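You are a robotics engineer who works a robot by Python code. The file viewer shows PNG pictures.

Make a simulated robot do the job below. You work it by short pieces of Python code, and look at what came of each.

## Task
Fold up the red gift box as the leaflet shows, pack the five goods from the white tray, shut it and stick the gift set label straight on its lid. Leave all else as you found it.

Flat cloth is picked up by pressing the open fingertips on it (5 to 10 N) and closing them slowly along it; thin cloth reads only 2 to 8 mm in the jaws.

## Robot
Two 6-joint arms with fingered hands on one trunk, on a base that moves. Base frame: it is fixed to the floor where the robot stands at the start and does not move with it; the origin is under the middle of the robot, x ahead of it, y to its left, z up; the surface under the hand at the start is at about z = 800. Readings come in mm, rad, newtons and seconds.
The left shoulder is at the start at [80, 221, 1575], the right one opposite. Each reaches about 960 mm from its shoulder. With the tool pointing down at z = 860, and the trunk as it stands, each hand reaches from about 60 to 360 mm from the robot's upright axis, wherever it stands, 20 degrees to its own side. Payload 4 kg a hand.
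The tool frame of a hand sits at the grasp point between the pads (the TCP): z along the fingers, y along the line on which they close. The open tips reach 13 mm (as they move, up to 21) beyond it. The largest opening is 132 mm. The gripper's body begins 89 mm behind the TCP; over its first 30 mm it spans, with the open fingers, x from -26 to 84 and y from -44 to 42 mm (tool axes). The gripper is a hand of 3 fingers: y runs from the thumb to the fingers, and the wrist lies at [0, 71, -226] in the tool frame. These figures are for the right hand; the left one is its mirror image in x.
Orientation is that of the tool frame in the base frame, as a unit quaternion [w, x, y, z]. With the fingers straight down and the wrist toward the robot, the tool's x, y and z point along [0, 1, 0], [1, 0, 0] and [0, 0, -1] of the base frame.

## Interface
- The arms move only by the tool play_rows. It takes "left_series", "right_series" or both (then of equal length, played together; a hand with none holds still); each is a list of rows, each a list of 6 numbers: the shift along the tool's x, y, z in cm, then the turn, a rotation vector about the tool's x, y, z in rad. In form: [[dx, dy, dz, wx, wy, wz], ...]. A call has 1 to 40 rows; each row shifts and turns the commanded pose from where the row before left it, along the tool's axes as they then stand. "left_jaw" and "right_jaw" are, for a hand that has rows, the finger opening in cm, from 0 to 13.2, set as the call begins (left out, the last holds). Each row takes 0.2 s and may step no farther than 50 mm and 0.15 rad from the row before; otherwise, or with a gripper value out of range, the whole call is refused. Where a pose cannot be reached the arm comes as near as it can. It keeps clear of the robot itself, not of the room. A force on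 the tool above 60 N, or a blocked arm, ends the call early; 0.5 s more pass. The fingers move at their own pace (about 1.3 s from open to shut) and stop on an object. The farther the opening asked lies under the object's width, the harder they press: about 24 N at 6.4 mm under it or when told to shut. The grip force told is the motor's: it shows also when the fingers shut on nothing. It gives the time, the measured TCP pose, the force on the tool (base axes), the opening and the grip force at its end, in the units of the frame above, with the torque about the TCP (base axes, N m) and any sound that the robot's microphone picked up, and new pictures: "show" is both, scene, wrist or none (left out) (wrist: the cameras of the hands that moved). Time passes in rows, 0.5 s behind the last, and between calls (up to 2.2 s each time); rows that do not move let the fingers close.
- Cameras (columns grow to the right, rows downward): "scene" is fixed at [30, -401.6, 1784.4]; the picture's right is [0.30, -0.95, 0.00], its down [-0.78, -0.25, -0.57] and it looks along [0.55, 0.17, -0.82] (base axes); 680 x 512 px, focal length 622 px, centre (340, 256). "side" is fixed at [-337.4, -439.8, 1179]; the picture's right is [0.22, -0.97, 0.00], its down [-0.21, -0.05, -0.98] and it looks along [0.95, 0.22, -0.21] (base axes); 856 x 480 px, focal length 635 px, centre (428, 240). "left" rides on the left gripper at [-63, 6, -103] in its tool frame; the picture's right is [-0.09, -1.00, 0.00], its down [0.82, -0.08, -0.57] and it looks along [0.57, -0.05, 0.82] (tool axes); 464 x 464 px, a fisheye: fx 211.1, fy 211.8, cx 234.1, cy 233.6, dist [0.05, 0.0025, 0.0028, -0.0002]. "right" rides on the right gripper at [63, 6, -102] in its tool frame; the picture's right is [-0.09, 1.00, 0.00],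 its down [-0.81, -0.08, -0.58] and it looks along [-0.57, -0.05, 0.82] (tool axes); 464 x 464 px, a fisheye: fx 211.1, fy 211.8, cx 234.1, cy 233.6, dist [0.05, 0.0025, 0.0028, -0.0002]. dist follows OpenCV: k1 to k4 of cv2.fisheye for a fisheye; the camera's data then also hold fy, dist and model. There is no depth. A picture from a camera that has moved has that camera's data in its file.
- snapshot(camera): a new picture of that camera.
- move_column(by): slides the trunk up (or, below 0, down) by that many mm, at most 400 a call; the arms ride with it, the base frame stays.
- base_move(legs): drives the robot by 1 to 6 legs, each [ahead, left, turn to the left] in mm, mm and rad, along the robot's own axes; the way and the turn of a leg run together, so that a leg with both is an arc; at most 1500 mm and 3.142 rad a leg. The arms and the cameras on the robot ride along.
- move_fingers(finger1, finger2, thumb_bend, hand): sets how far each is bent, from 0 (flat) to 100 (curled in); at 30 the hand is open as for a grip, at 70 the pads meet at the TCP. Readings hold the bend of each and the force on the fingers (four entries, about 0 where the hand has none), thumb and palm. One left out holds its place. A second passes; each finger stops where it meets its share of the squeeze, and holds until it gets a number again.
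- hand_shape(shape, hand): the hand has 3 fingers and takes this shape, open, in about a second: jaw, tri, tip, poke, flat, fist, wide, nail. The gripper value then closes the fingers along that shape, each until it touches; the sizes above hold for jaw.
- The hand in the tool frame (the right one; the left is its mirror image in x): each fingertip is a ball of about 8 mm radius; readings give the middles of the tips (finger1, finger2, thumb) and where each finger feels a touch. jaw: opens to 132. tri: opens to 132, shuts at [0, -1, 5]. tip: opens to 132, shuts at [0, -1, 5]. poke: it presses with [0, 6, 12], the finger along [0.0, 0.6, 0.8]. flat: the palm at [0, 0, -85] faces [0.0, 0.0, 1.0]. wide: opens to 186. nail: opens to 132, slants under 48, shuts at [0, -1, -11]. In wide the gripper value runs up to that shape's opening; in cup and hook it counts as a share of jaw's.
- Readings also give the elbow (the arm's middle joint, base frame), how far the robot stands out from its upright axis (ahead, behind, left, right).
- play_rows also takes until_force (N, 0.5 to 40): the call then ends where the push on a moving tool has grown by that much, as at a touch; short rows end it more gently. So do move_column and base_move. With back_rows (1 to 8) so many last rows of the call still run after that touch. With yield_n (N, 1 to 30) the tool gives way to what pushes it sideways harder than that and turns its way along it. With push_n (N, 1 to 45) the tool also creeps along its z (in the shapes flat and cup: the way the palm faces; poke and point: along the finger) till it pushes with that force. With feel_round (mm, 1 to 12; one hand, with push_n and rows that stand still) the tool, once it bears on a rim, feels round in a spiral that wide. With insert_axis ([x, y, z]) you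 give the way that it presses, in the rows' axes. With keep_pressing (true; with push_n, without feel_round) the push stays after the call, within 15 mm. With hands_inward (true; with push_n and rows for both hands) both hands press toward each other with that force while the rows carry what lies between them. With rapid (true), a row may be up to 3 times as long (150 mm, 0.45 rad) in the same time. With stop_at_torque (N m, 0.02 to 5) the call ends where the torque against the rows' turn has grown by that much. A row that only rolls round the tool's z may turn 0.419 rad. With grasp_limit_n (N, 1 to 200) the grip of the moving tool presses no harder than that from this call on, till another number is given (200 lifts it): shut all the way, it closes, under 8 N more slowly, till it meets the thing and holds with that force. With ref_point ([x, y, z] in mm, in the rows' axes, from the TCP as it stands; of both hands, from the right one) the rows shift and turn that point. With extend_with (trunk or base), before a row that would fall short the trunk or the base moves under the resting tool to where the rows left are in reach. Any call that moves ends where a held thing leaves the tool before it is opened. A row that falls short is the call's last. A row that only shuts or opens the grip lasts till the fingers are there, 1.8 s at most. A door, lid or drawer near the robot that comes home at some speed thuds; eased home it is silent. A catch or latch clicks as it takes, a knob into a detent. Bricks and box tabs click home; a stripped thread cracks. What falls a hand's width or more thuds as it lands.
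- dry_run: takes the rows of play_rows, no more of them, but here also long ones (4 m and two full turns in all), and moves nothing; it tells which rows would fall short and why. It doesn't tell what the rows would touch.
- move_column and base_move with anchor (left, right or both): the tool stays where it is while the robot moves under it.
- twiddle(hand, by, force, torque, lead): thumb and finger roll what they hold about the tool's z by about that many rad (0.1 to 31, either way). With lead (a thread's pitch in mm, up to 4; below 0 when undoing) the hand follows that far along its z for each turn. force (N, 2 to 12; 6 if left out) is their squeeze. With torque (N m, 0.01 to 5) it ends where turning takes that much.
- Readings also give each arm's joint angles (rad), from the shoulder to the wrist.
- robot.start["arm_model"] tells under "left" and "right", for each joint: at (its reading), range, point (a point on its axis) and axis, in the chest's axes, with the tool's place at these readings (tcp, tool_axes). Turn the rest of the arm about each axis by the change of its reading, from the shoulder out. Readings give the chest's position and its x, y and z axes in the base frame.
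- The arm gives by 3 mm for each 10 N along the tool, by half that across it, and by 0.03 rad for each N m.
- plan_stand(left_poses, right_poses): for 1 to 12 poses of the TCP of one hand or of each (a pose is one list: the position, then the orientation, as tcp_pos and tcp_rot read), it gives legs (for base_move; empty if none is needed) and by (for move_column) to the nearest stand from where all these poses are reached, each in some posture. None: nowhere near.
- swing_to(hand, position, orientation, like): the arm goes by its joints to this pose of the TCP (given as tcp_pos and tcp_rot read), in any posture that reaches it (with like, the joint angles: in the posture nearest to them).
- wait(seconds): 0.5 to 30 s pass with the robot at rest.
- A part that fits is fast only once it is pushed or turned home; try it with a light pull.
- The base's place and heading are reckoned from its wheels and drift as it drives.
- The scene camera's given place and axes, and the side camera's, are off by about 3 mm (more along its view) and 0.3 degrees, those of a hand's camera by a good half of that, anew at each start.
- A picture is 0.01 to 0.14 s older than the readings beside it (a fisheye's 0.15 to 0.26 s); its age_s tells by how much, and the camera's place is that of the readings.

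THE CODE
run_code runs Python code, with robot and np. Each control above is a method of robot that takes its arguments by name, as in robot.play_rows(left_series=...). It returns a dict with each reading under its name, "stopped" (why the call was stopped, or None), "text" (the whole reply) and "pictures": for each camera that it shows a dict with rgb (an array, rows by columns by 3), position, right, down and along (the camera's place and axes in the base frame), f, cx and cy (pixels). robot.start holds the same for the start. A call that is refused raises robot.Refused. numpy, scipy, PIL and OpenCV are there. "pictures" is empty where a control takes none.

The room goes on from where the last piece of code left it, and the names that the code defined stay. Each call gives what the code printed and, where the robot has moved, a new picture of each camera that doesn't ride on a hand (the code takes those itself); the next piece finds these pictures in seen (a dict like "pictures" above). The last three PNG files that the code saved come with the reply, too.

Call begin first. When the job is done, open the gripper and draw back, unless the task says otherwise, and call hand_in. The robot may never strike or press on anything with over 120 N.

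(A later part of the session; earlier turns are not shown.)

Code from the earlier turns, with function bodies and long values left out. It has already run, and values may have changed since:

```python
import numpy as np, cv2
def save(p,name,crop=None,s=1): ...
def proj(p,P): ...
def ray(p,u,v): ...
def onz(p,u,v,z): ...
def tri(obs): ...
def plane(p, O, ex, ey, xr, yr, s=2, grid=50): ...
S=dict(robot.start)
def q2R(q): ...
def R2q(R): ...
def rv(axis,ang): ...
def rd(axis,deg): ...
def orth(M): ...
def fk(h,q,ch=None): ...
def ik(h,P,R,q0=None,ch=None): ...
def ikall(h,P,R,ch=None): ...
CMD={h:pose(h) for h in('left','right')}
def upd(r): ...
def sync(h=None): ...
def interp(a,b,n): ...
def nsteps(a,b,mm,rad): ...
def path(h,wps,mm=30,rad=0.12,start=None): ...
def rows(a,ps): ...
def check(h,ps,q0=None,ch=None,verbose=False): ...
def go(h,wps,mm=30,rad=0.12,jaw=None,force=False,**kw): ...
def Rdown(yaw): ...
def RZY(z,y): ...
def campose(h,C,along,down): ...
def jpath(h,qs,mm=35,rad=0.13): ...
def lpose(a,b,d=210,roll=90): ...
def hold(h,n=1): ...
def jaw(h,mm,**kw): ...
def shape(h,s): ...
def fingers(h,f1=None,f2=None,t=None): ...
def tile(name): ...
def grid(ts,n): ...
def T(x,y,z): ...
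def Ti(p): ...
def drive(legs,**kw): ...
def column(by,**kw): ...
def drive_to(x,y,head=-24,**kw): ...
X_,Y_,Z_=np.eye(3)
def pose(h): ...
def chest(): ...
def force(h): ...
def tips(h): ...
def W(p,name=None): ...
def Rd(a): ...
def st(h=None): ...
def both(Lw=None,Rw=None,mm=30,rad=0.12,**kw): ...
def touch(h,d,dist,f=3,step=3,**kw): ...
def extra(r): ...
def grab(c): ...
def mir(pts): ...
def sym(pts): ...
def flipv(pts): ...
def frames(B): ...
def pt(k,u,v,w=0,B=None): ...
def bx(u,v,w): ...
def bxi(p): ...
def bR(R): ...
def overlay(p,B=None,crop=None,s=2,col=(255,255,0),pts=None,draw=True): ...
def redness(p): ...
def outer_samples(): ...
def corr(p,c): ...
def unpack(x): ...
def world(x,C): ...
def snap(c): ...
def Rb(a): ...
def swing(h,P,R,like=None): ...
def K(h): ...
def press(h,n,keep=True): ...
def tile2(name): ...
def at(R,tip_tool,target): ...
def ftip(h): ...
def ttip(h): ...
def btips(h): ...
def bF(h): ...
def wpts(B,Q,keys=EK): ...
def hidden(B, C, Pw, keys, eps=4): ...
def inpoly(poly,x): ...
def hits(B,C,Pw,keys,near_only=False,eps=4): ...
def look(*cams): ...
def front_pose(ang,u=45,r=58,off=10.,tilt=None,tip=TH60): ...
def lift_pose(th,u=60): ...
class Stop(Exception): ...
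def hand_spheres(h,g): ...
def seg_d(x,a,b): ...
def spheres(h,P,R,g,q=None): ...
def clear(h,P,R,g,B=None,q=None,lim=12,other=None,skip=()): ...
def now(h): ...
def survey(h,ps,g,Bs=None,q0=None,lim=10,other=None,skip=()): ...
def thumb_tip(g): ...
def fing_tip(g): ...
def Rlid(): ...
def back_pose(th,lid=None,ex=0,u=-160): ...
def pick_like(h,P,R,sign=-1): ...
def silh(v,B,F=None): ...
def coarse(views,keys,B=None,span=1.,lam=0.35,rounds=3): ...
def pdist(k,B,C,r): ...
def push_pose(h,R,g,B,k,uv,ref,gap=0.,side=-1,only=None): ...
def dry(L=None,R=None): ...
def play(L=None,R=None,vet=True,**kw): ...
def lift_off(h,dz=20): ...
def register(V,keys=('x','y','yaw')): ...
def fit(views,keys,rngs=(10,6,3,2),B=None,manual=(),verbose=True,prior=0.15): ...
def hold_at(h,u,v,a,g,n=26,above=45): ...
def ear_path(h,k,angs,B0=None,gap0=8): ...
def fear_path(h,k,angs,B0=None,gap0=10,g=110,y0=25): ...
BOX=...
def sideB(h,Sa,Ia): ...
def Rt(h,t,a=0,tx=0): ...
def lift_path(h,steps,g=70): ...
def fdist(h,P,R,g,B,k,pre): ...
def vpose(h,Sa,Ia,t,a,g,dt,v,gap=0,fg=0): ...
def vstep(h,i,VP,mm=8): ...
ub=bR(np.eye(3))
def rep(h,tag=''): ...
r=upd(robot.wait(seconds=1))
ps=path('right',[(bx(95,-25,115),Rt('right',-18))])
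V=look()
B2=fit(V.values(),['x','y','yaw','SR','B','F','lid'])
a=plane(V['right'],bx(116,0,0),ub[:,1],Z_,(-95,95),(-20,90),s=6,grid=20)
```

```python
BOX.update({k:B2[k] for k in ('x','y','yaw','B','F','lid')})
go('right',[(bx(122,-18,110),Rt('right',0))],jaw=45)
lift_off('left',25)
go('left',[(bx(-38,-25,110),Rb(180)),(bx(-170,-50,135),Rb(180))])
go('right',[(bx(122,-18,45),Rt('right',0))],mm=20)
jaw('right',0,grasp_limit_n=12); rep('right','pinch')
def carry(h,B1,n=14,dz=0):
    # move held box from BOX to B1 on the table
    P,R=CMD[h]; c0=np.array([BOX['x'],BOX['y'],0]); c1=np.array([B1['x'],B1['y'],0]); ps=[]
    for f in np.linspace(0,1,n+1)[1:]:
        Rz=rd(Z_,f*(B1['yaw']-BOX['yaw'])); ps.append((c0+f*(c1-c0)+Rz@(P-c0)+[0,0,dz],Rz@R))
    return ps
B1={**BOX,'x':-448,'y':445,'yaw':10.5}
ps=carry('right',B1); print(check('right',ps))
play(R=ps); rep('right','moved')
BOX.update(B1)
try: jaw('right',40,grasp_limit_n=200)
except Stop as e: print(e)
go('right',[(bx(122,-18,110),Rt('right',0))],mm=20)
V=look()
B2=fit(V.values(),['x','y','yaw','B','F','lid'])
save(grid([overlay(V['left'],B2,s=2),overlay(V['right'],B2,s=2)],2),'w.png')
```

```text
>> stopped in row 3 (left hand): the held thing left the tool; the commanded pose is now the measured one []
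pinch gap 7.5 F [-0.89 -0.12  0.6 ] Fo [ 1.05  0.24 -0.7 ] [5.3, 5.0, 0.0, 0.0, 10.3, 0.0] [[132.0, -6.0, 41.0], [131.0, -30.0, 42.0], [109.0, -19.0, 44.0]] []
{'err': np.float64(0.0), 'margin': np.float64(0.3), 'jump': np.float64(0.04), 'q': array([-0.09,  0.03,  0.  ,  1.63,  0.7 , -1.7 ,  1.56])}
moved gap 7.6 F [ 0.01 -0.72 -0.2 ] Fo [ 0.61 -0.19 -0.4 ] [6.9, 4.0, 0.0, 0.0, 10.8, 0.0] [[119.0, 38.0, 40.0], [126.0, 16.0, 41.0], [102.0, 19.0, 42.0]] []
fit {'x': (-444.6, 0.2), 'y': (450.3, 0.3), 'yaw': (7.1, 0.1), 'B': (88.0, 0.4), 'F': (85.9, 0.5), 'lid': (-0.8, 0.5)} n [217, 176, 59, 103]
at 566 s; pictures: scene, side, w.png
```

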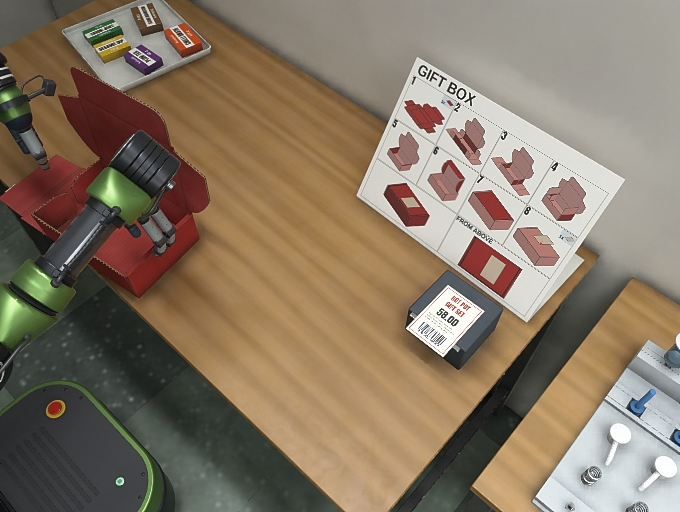

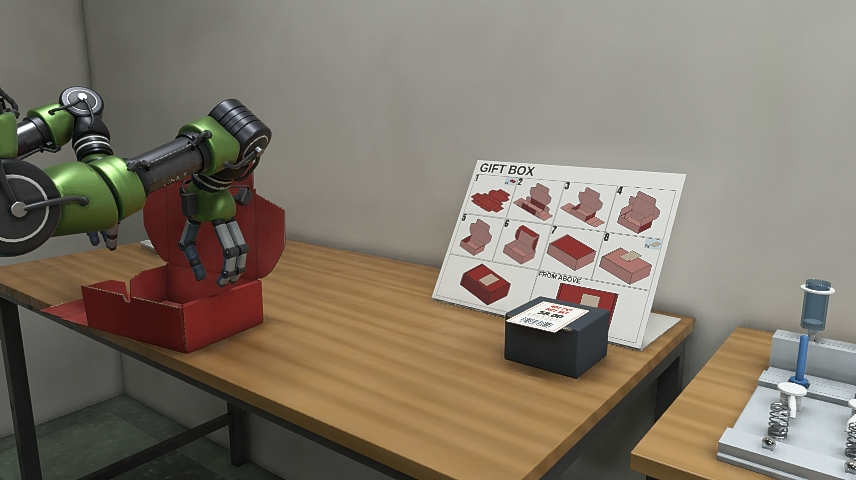

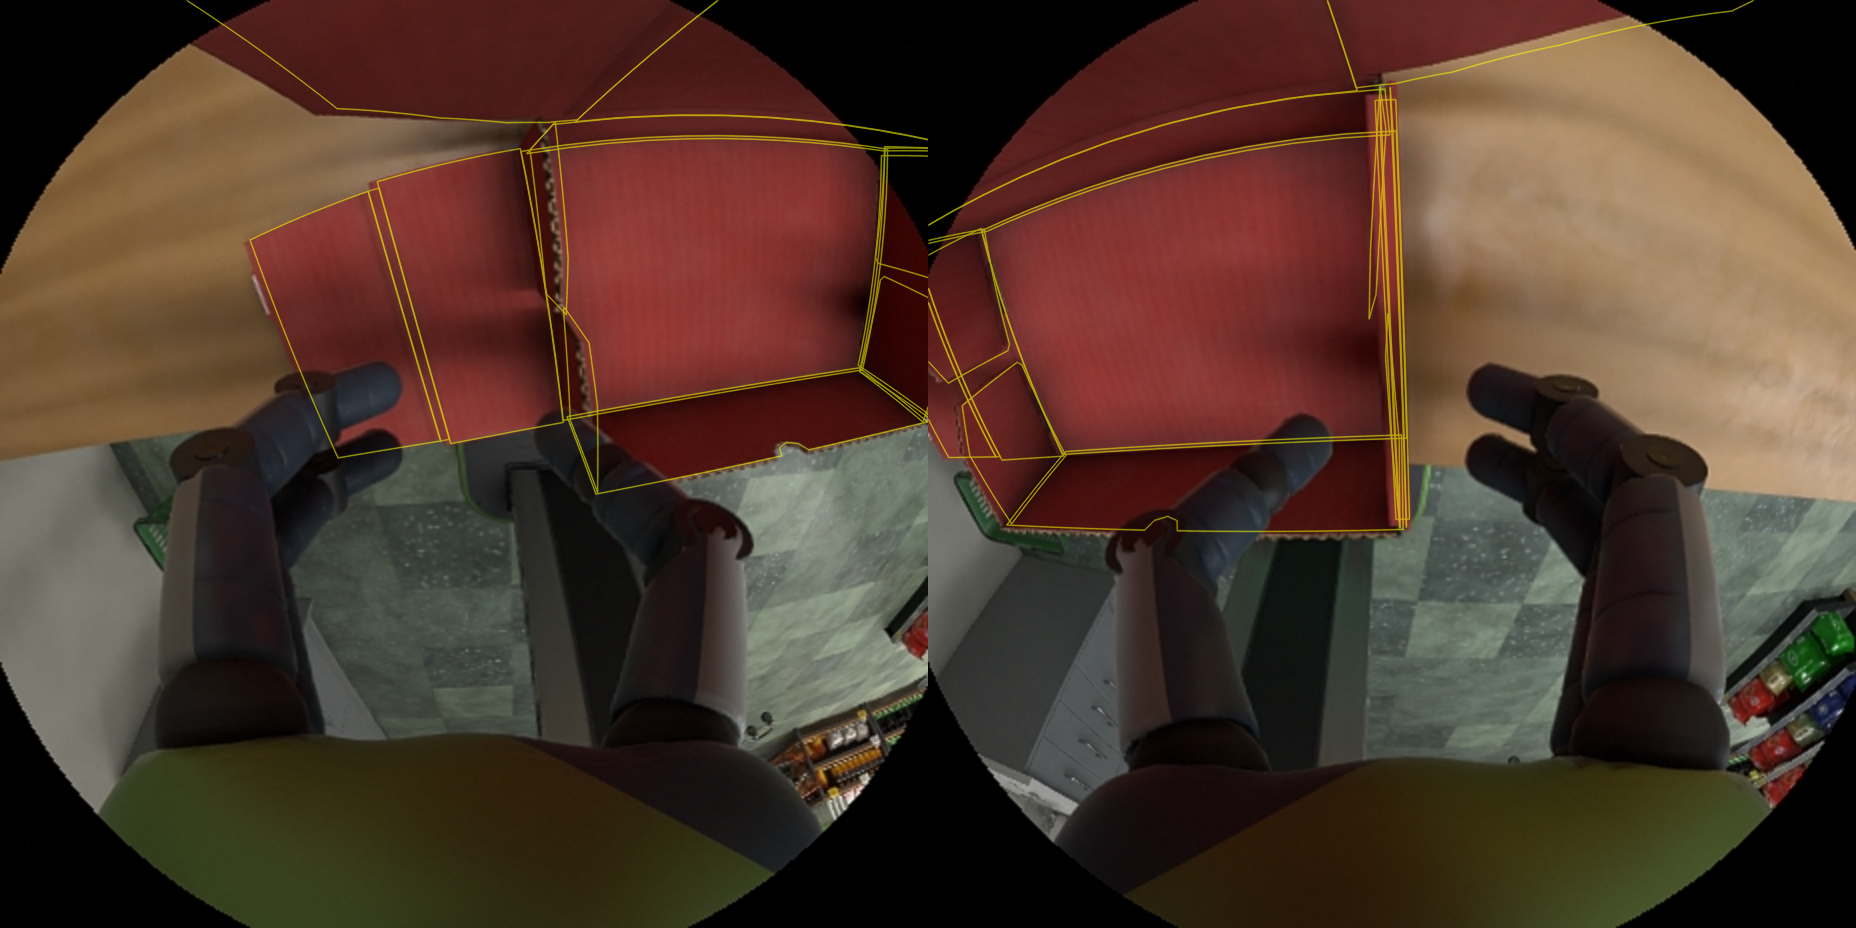

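```python
BOX.update({k:B2[k] for k in ('x','y','yaw','B','F','lid')})
a,b=register(V); BOX.update({k:a[k] for k in ('x','y','yaw')})
go('right',[(bx(122,-18,100),Rt('right',0)),(bx(122,-18,45),Rt('right',0))],mm=20)
jaw('right',0,grasp_limit_n=16); rep('right','pinch')
B1={**BOX,'x':-448,'y':440,'yaw':12.5}
ps=carry('right',B1,6); play(R=ps); BOX.update(B1); BOX['yaw']=10
try: jaw('right',40,grasp_limit_n=200)
except Stop as e: print(e)
go('right',[(CMD['right'][0]+[0,0,65],None)],mm=20)
go('right',[(bx(38,-25,110),Rt('right',0))],mm=25)
V=look()
a,b=register(V)
save(grid([overlay(V['left'],a,s=2),overlay(V['right'],a,s=2)],2),'w.png')
```

```text
fit {'x': (-444.4, 0.2), 'y': (451.3, 0.3), 'yaw': (7.3, 0.1)} n [59, 106]
fit {'x': (-445.1, 0.3), 'y': (450.2, 0.2), 'yaw': (7.1, 0.1)} n [216, 176]
pinch gap 7.8 F [-0.21  0.35 -0.4 ] Fo [0.8  0.13 0.2 ] [5.9, 8.1, 0.0, 0.0, 14.2, 0.1] [[130.0, -9.0, 43.0], [130.0, -33.0, 43.0], [108.0, -21.0, 45.0]] []
fit {'x': (-449.7, 0.2), 'y': (448.1, 0.2), 'yaw': (8.8, 0.1)} n [63, 64]
fit {'x': (-448.3, 0.3), 'y': (447.6, 0.2), 'yaw': (8.7, 0.1)} n [195, 173]
at 575 s; pictures: scene, side, w.png
```

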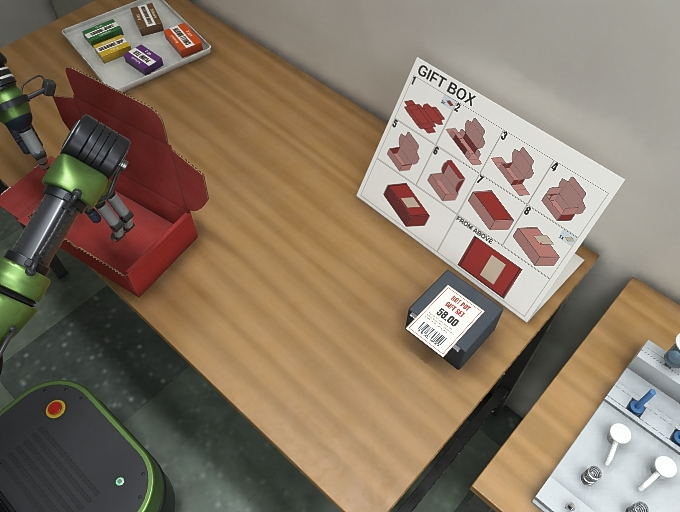

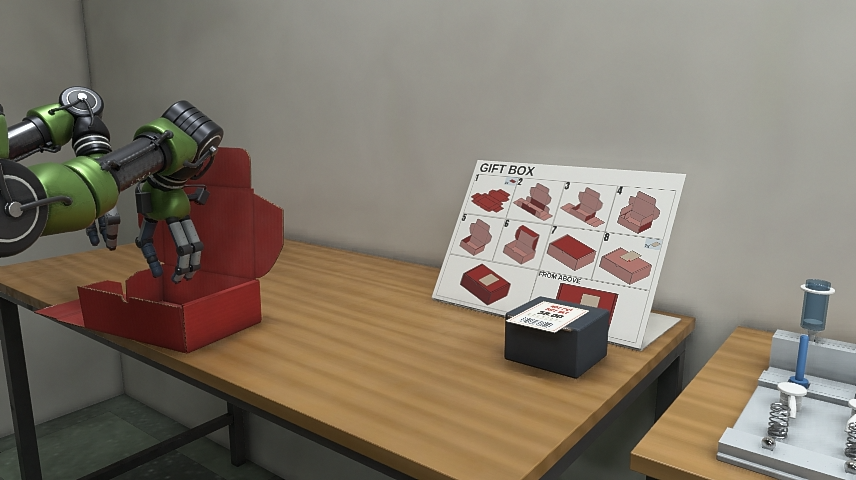

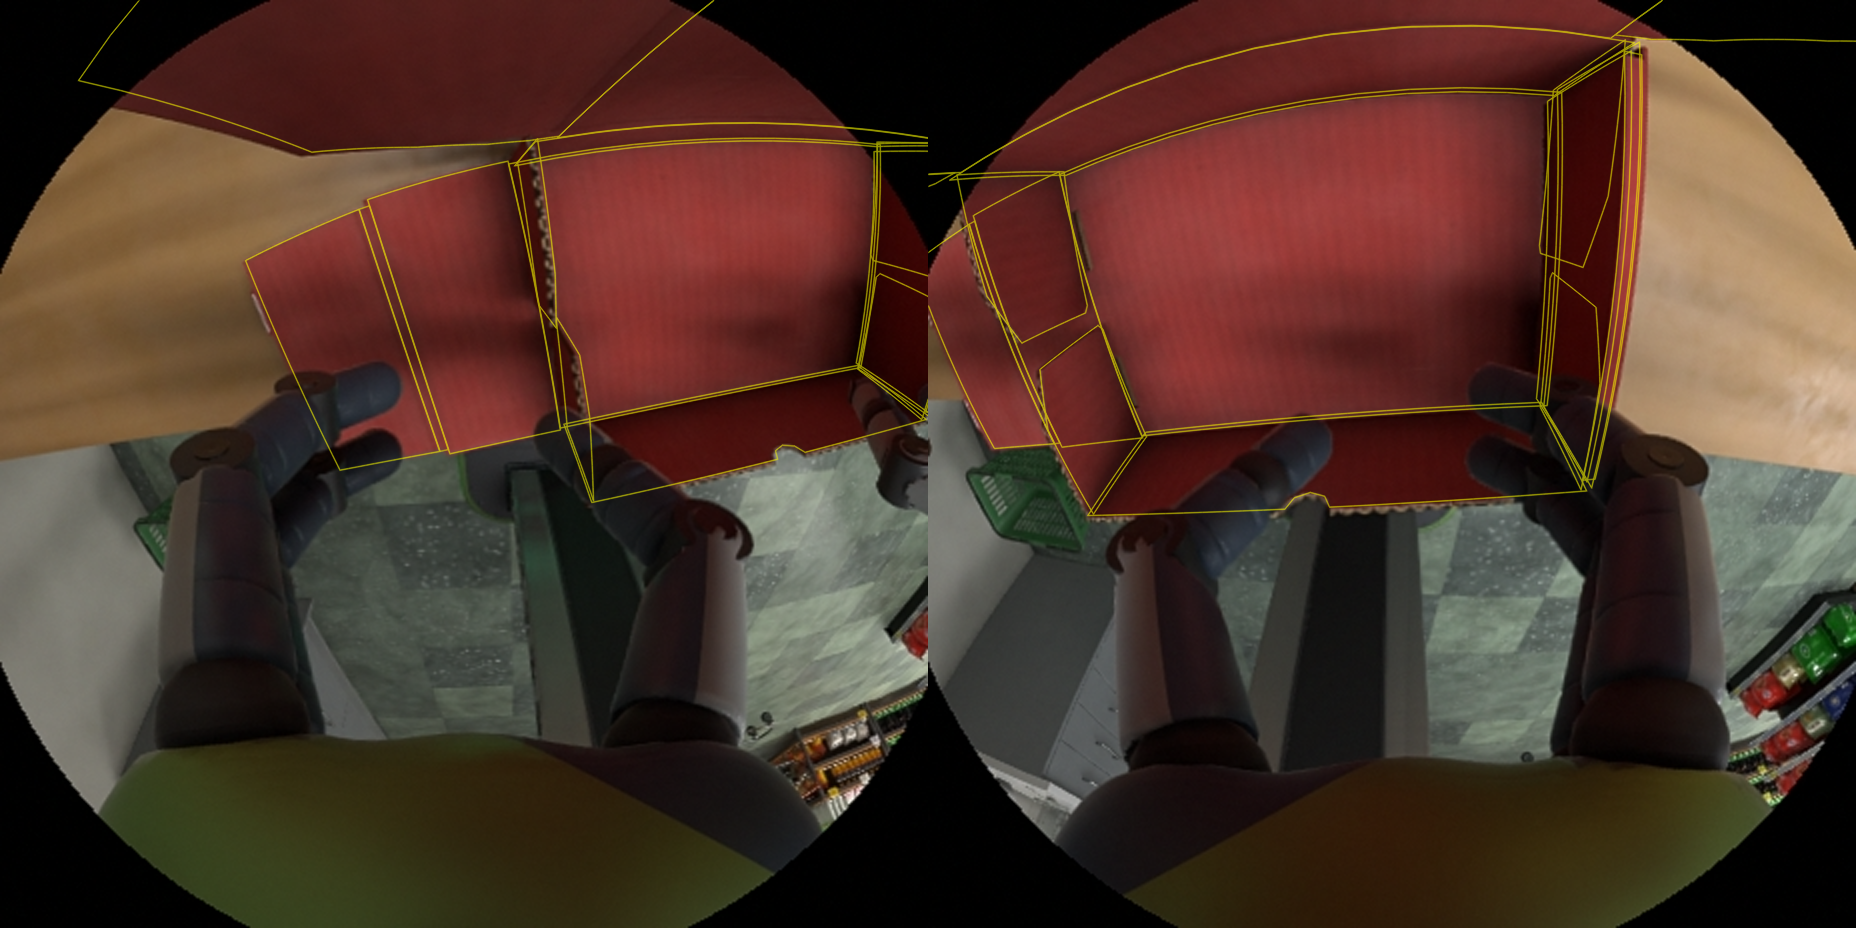

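```python
BOX.update({k:a[k] for k in ('x','y','yaw')})
print(clear('right',bx(38,-25,16),Rb(0),40,lim=20,skip=('base',)))
hold_at('right',38,-25,0,40,n=25)
steps=[(0,0,266,-64,4,50,-20),(10,8,263,-60,0,50,-20),(20,8,260,-48,0,50,-18),(35,9,258,-30,0,50,-15),(50,10,256,-25,0,50,-10),(65,14,256,-25,0,50,-5),(80,18,256,-25,0,50,0),(90,25,256,-25,0,50,0),(90,45,256,-25,0,50,0)]
LP,Bs=lift_path('left',steps)
ub=bR(np.eye(3))
pre=[(bx(-260,-55,130),Rt('left',30,-10)),(LP[0][0]+ub@[-34,-8,70],LP[0][1]),(LP[0][0]+ub@[-34,-8,0],LP[0][1])]
survey('left',pre+LP,70,[Bs[0]]*3+Bs,other=now('right'))
d=dry(L=path('left',pre+LP,40)); print([v for k,v in d.items() if 'short' in k])
```

```text
{'fa1-FR': 19.6, 'fa1-IR': 18.4, 'fa2-IR': 19.4, 'fb1-IR': 18.4, 'fb2-IR': 19.4, 'fa2-table': 11.7, 'fa3-table': 3.0, 'fb2-table': 11.7, 'fb3-table': 3.0, 't2-table': 4.0}
  >> stopped in row 6 (right hand): the force on the tool changed by as much as was asked; the commanded pose now lies on the row's line, as far along as the tool got []
right holds [ 43.57 -23.26  15.2 ] [ 3.63 -1.92 21.7 ]
0 [-260.  -55.  130.] e0 m0.01 [ 0.7 -0.2  1.9 -1.9  2.  -1.6] {}
1 [-278.  -64.   86.] e5 m0.00 [ 1.  -0.2  1.6 -1.7  2.  -1.8] {}
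2 [-278.  -64.   16.] e0 m0.01 [ 1.  -0.1  1.3 -1.8  2.  -2. ] {}
3 [-244.  -56.   16.] e0 m0.10 [ 0.9 -0.2  1.3 -1.7  1.9 -2. ] {'fa2-IL': 4.0, 'fa3-IL': 9.3, 'fb2-IL': 6.7, 'fb3-IL': 9.2, 'fb3-table': 9.4}
4 [-241.  -52.   57.] e0 m0.10 [ 0.9 -0.2  1.5 -1.7  1.9 -1.9] {'fa2-IL': 0.0, 'fa3-IL': 2.1, 'fb2-IL': 5.1, 'fb3-IL': 4.7}
5 [-231.  -41.   81.] e0 m0.12 [ 0.8 -0.2  1.6 -1.6  1.9 -1.8] {'fa2-IL': 1.1, 'fa3-IL': -0.0, 'fb2-IL': 6.2, 'fb3-IL': 3.5}
6 [-214.  -24.  112.] e0 m0.16 [ 0.7 -0.2  1.7 -1.6  1.8 -1.7] {'fa2-IL': 6.4, 'fa3-IL': 0.0, 'fb3-IL': 4.3}
7 [-188.  -21.  138.] e0 m0.16 [ 0.6 -0.2  1.7 -1.6  1.8 -1.6] {'fa2-IL': 9.5, 'fa3-IL': -0.0, 'fb3-IL': 3.6}
8 [-155.  -23.  158.] e0 m0.19 [ 0.5 -0.2  1.8 -1.6  1.8 -1.5] {'fa3-IL': -0.0, 'fb3-IL': 2.1}
9 [-117.  -25.  168.] e0 m0.23 [ 0.4 -0.2  1.8 -1.6  1.8 -1.5] {'fa3-IL': 0.0, 'fb3-IL': 0.0}
10 [-88. -25. 168.] e0 m0.32 [ 0.3 -0.2  1.8 -1.6  1.7 -1.5] {'fa3-IL': 0.0, 'fb3-IL': 0.0}
11 [-71. -25. 160.] e0 m0.37 [ 0.2 -0.2  1.8 -1.6  1.6 -1.5] {'fa2-IL': 9.7, 'fa3-IL': 0.0, 'fb2-IL': 9.7, 'fb3-IL': 0.0}
['row 10, 11 (row 10: joint 5 at its end (1 is at the shoulder); short by 12.0 mm and 0.105 rad; another posture of the arm reaches the last pose; with extend_with the robot looks for a place from which the rows are in reach)']
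at 580 s; pictures: scene, side
```

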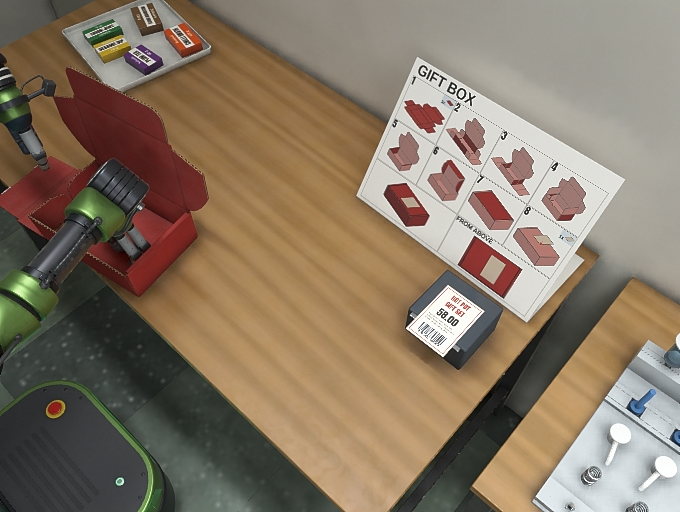

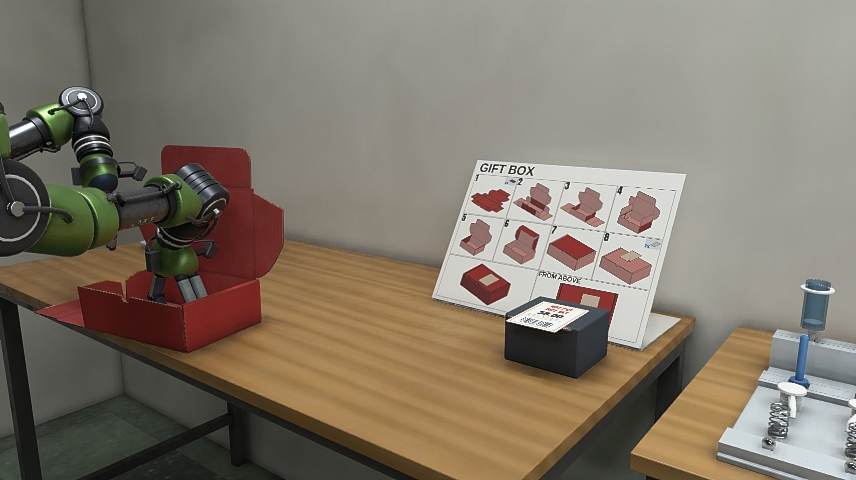

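```python
steps[0]=(0,0,266,-63,4,50,-26); steps[1]=(10,8,263,-60,0,50,-24)
LP,Bs=lift_path('left',steps)
pre=[(bx(-250,-55,125),Rt('left',30,-18)),(LP[0][0]+ub@[-34,-8,60],Rt('left',48,-29)),(LP[0][0]+ub@[-34,-8,0],Rt('left',48,-29))]
survey('left',pre+LP[:2],70,[Bs[0]]*3+Bs,other=now('right'))
go('left',pre,jaw=70)
go('left',[LP[0]],mm=10)
V=look('left','right')
save(grid([overlay(V['left'],BOX,s=2),overlay(V['right'],BOX,s=2)],2),'w.png')
rep('left')
```

```text
0 [-250.  -55.  125.] e0 m0.16 [ 0.7 -0.3  2.  -1.9  1.9 -1.5] {}
1 [-279.  -61.   76.] e0 m0.11 [ 1.  -0.3  1.6 -1.7  1.9 -1.8] {}
2 [-279.  -61.   16.] e0 m0.13 [ 1.  -0.2  1.4 -1.7  1.9 -2. ] {}
3 [-245.  -53.   16.] e0 m0.18 [ 0.9 -0.2  1.4 -1.7  1.8 -2. ] {'fa2-IL': 4.0, 'fa3-IL': 9.2, 'fb2-IL': 6.9, 'fb3-IL': 9.3, 'fb3-table': 9.1}
4 [-241.  -50.   57.] e0 m0.16 [ 0.9 -0.2  1.5 -1.7  1.9 -1.9] {'fa2-IL': 0.0, 'fa3-IL': 2.1, 'fb2-IL': 5.5, 'fb3-IL': 5.1}
 gap 69.9 F [-0.72 -0.4   0.2 ] Fo [ 5.07 -1.11 25.4 ] [0.0, 0.1, 0.0, 0.1, 0.0, 0.0] [[-271.0, -52.0, -20.0], [-260.0, -74.0, -20.0], [-214.0, -39.0, 46.0]] []
at 585 s; pictures: scene, side, w.png
```

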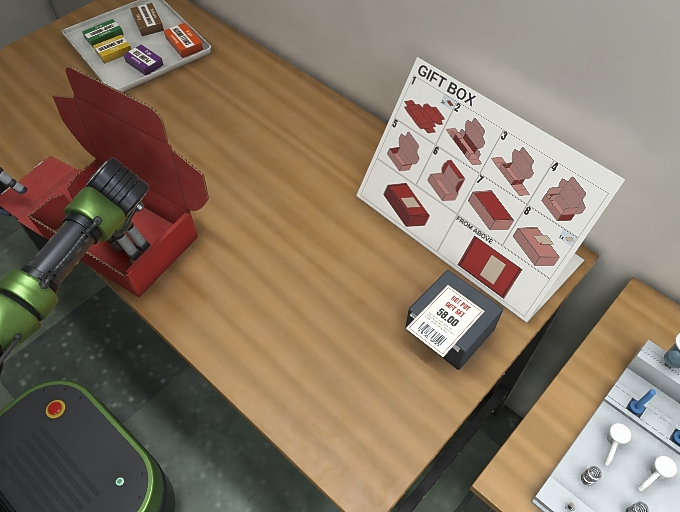

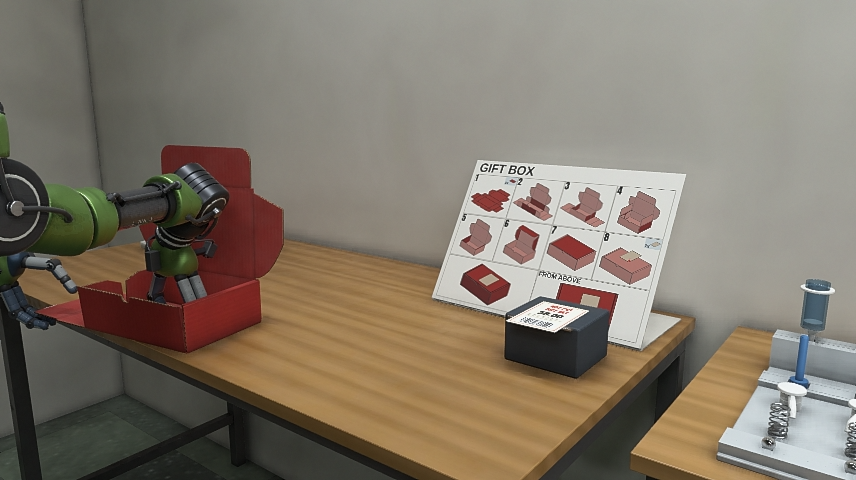

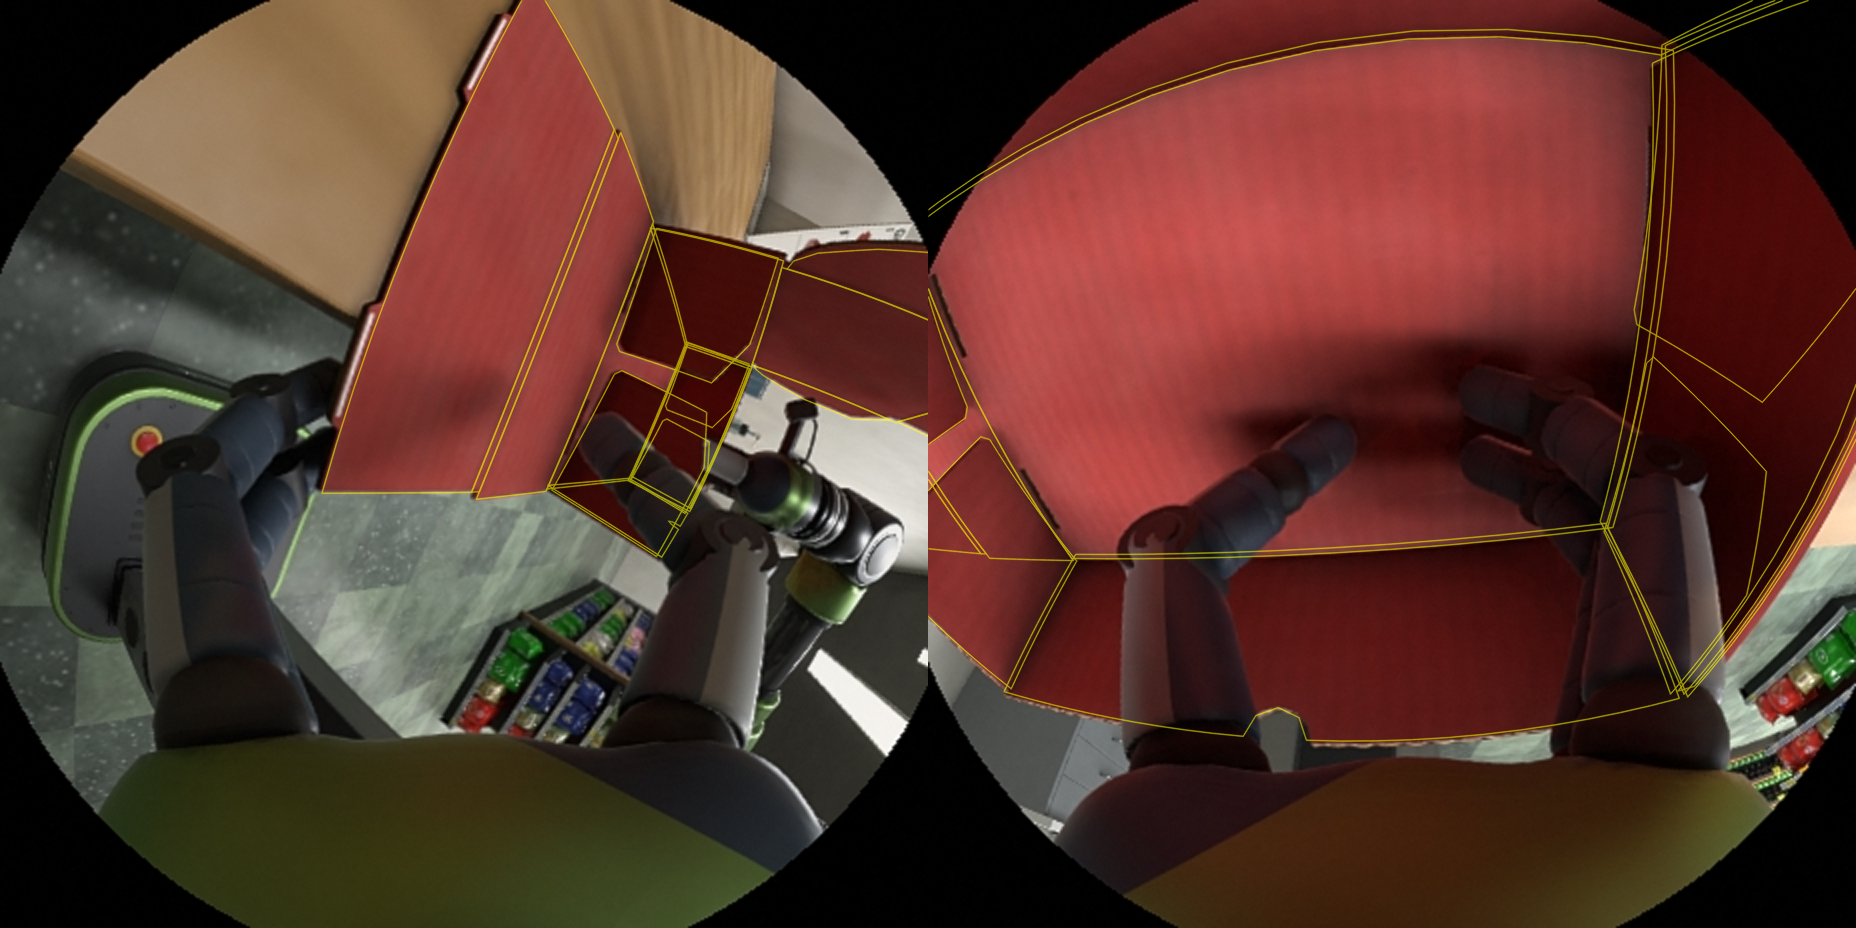

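```python
for i in range(1,8):
    go('left',[LP[i]],mm=10); print(i,bF('left'),bF('right'),S['left_finger forces'])
V=look()
B2=fit(V.values(),['x','y','yaw','SL','IL','B','F'],B=Bs[7])
save(grid([overlay(V['left'],B2,s=2),overlay(V['right'],B2,s=2)],2),'w.png')
```

```text
1 [-0.77 -0.21 -0.9 ] [ 3.46 -0.93 24.7 ] [0.1, 0.7, 0.0, 0.0, 0.0, 0.0]
2 [-1.34 -0.78 -1.1 ] [ 4.88 -1.58 23.9 ] [0.0, 1.2, 0.0, 0.0, 0.1, 0.1]
3 [-0.26 -0.59 -1.6 ] [ 5.49 -1.52 24.2 ] [0.1, 1.2, 0.1, 0.1, 0.0, 0.0]
4 [-0.09 -0.44 -1.1 ] [ 4.72 -2.14 24.8 ] [0.0, 1.1, 0.1, 0.0, 0.0, 0.0]
5 [-1.32 -0.46 -1.  ] [ 5.38 -1.13 24.7 ] [0.0, 0.8, 0.0, 0.0, 0.1, 0.1]
6 [ 0.06 -0.61 -0.2 ] [ 3.97 -0.89 24.4 ] [0.3, 0.4, 0.0, 0.0, 0.0, 0.1]
7 [-1.51  0.21  0.4 ] [ 4.63 -2.16 25.2 ] [1.4, 0.8, 0.1, 0.0, 0.0, 0.0]
fit {'x': (-449.3, 0.3), 'y': (447.6, 0.3), 'yaw': (9.0, 0.1), 'SL': (88.0, 0.5), 'IL': (29.7, 1.0), 'B': (87.8, 0.1), 'F': (85.5, 0.4)} n [202, 205, 118, 35]
at 594 s; pictures: scene, side, w.png
```

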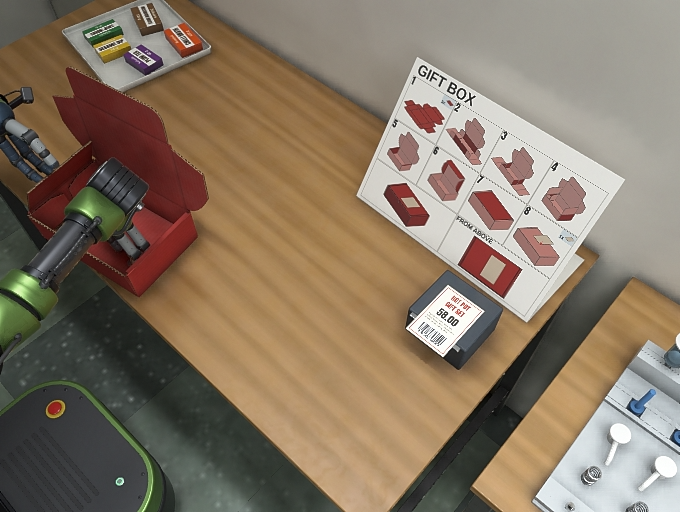

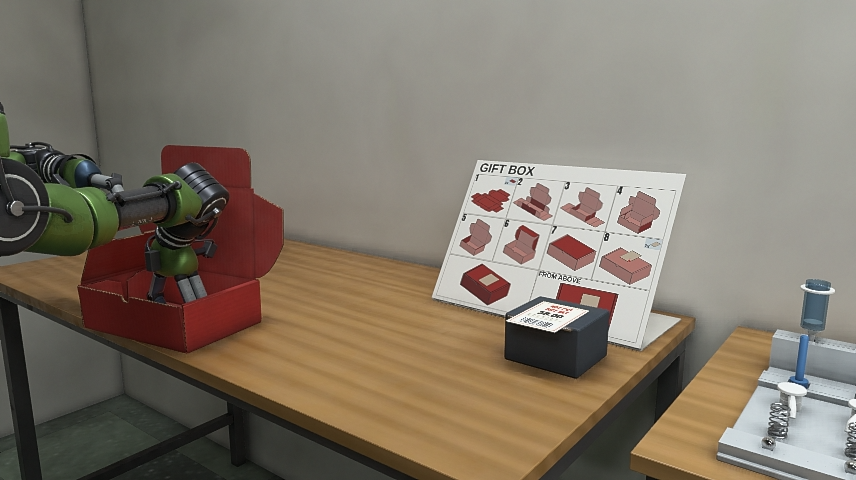

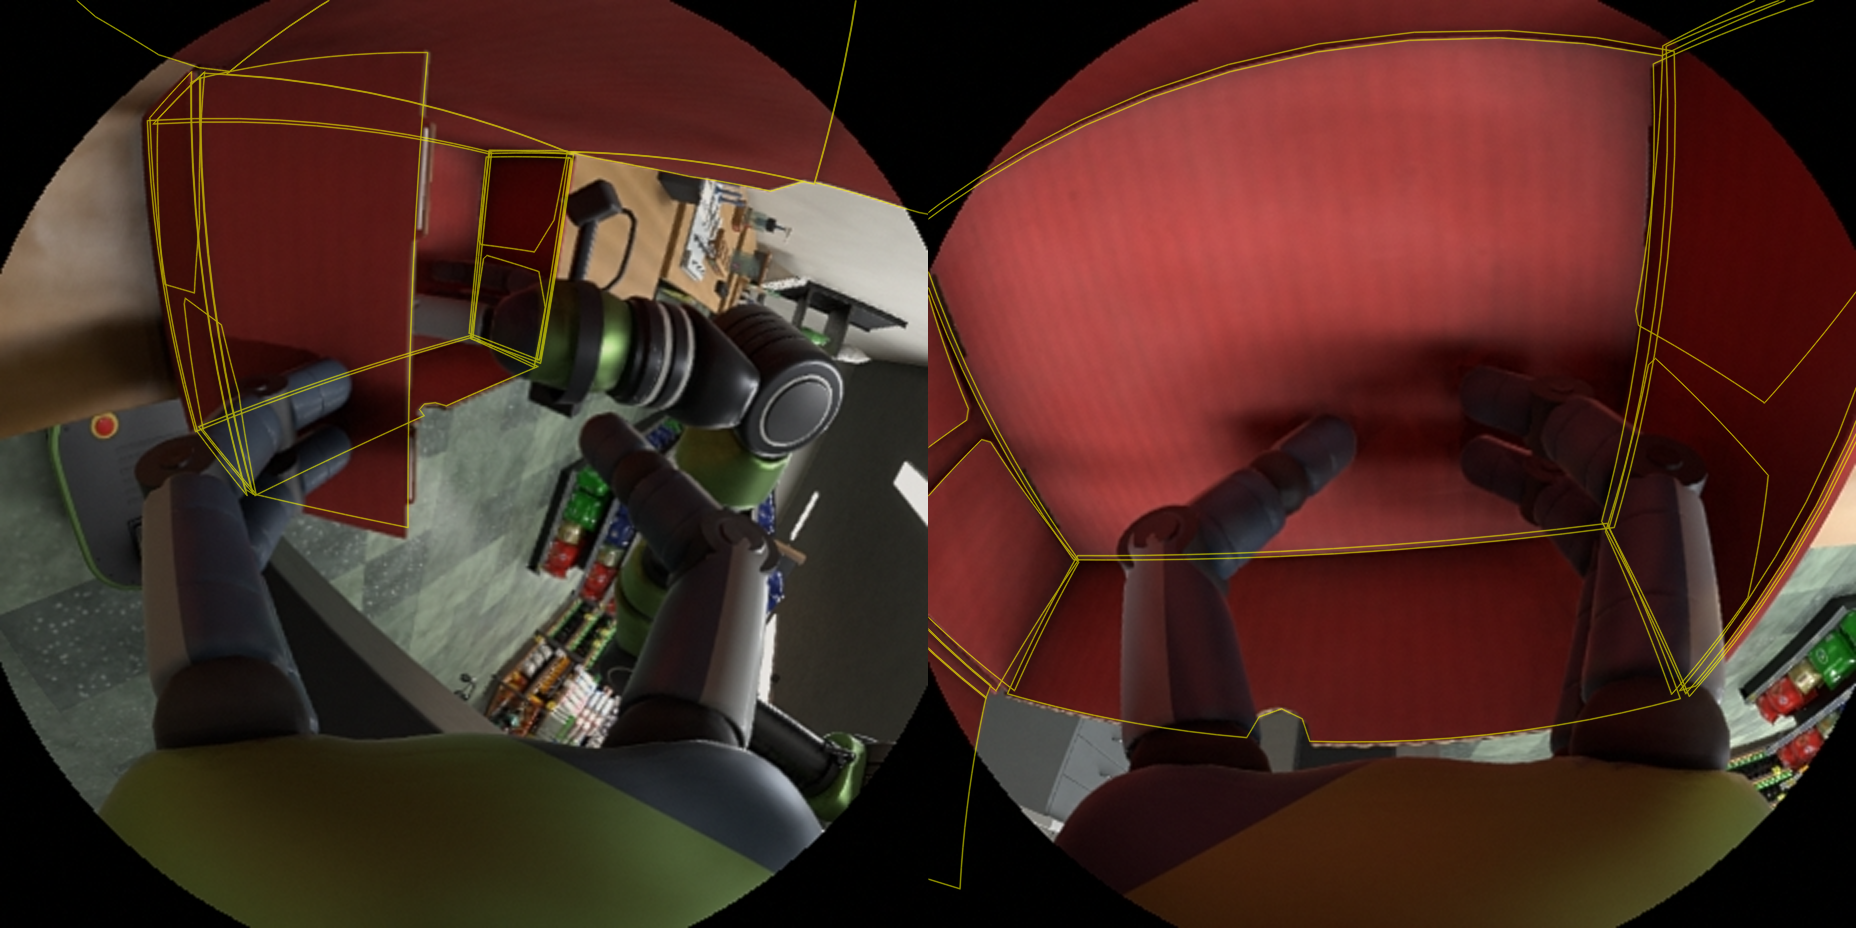

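```python
VS=[(58,10,50,-17,66,50,-18,20),(58,10,50,-15,66,50,-18,0),(72,14,50,-10,66,50,-18,0),(90,22,50,0,66,50,-18,0),(90,45,48,0,66,50,-18,0),(90,70,44,0,66,50,-18,0),(90,90,40,0,None,50,-18,0),(90,105,34,0,None,51,-18,0),(90,120,26,0,None,54,-18,0),(90,135,16,0,None,57,-18,0),(90,150,4,0,None,59,-18,0)]
VP=[vpose('left',*a) for a in VS]
survey('left',[p[0] for p in VP],[p[1] for p in VP],[p[2] for p in VP],other=now('right'),lim=8)
go('left',[LP[6],LP[5],LP[4]],mm=15)
go('left',[(bx(-252,-25,140),VP[0][0][1])],jaw=66,mm=20)
vstep.g={'left':66}
go('left',[VP[0][0]],mm=20)
for i in range(1,8): vstep('left',i,VP)
V=look('left','right')
save(grid([overlay(V['left'],VP[7][2],s=2),overlay(V['right'],VP[7][2],s=2)],2),'w.png')
```

```text
0 [-242.  -27.   76.] e0 m0.11 [ 0.8 -0.2  1.5 -1.6  1.9 -1.8] {}
1 [-224.  -26.   84.] e0 m0.13 [ 0.7 -0.2  1.6 -1.6  1.9 -1.8] {'t2-IL': 0.0}
2 [-192.  -23.   99.] e0 m0.15 [ 0.6 -0.2  1.6 -1.6  1.9 -1.7] {'t2-IL': -0.0}
3 [-144.  -18.  103.] e0 m0.16 [ 0.4 -0.1  1.6 -1.6  1.9 -1.7] {'t2-IL': -0.0}
4 [-125.  -18.   96.] e0 m0.22 [ 0.4 -0.1  1.6 -1.6  1.8 -1.7] {'t2-IL': 0.0}
5 [-111.  -18.   82.] e0 m0.30 [ 0.3 -0.1  1.6 -1.7  1.7 -1.7] {'fa3-FL': 7.5, 'fb3-BL': 6.1, 'fa3-SL': 2.6, 'fb3-SL': 2.6, 't2-IL': -0.0}
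6 [-106.  -18.   67.] e0 m0.35 [ 0.3 -0.1  1.6 -1.8  1.7 -1.7] {'fa3-FL': 4.9, 'fb3-FL': 5.7, 'fb3-BL': 4.3, 'fa3-SL': 0.0, 'fb3-SL': 0.0, 't2-IL': 0.0}
7 [-105.  -18.   57.] e0 m0.40 [ 0.2 -0.1  1.6 -1.9  1.6 -1.7] {'fa3-FL': 4.8, 'fb3-FL': 5.7, 'fb3-BL': 4.1, 'fa3-SL': -0.0, 'fb3-SL': -0.0, 't2-IL': -0.0}
8 [-104.  -18.   49.] e0 m0.46 [ 0.1 -0.2  1.7 -2.   1.5 -1.6] {'fa3-FL': 4.8, 'fb3-FL': 5.7, 'fb3-BL': 4.0, 'fa3-SL': 0.0, 'fb3-SL': 0.0, 't2-IL': -0.0}
9 [-105.  -18.   41.] e0 m0.52 [ 0.1 -0.2  1.7 -2.2  1.5 -1.5] {'fa3-FL': 4.8, 'fb3-FL': 5.7, 'fb3-BL': 4.0, 'fa3-SL': 0.0, 'fb3-SL': -0.0, 't2-IL': -0.0}
10 [-109.  -18.   34.] e0 m0.47 [-0.1 -0.1  1.8 -2.4  1.5 -1.4] {'fa3-FL': 4.8, 'fb3-FL': 5.7, 'fb3-BL': 4.0, 'fa3-SL': 0.0, 'fb3-SL': 0.0, 't2-IL': 0.0}
1 g 66 65.0 [-1.15  1.55  2.1 ] [ 4.8  -0.87 25.1 ] [0.0, 0.0, 0.0, 0.0, 3.1, 0.1] [[-249.0, -20.0, 51.0], [-243.0, -43.0, 51.0], [-196.0, -18.0, 115.0]]
2 g 66 65.0 [-1.76 -0.79  1.6 ] [ 3.87 -1.65 25.  ] [0.0, 0.0, 0.1, 0.2, 2.2, 0.0] [[-214.0, -16.0, 65.0], [-211.0, -40.0, 66.0], [-161.0, -18.0, 130.0]]
3 g 66 65.2 [0.09 0.44 0.5 ] [ 3.14 -2.78 25.3 ] [0.0, 0.0, 0.0, 0.0, 0.9, 0.1] [[-164.0, -6.0, 70.0], [-165.0, -30.0, 70.0], [-112.0, -19.0, 134.0]]
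4 g 66 67.8 [-1.11 -0.09  3.1 ] [ 4.37 -1.2  25.9 ] [3.1, 3.2, 0.0, 0.0, 7.3, 0.0] [[-149.0, -6.0, 63.0], [-149.0, -30.0, 63.0], [-94.0, -19.0, 127.0]]
5 g 66 68.9 [-8.54 -3.66 13.2 ] [ 5.38  0.42 24.8 ] [13.2, 13.8, 0.1, 0.0, 24.7, 0.0] [[-140.0, -5.0, 57.0], [-141.0, -29.0, 57.0], [-77.0, -17.0, 117.0]]
6 g 66.7 55.7 [-10.7   -1.04   7.9 ] [ 5.09  0.34 23.9 ] [4.9, 4.7, 0.1, 0.1, 1.9, 0.1] [[-135.0, -7.0, 44.0], [-135.0, -31.0, 45.0], [-79.0, -19.0, 92.0]]
7 g 63.0 63.5 [-2.69 -0.01  3.  ] [ 3.83 -1.14 24.7 ] [1.2, 1.4, 0.0, 0.0, 2.0, 0.0] [[-136.0, -6.0, 33.0], [-135.0, -30.0, 34.0], [-69.0, -19.0, 80.0]]
at 609 s; pictures: scene, side, w.png
```

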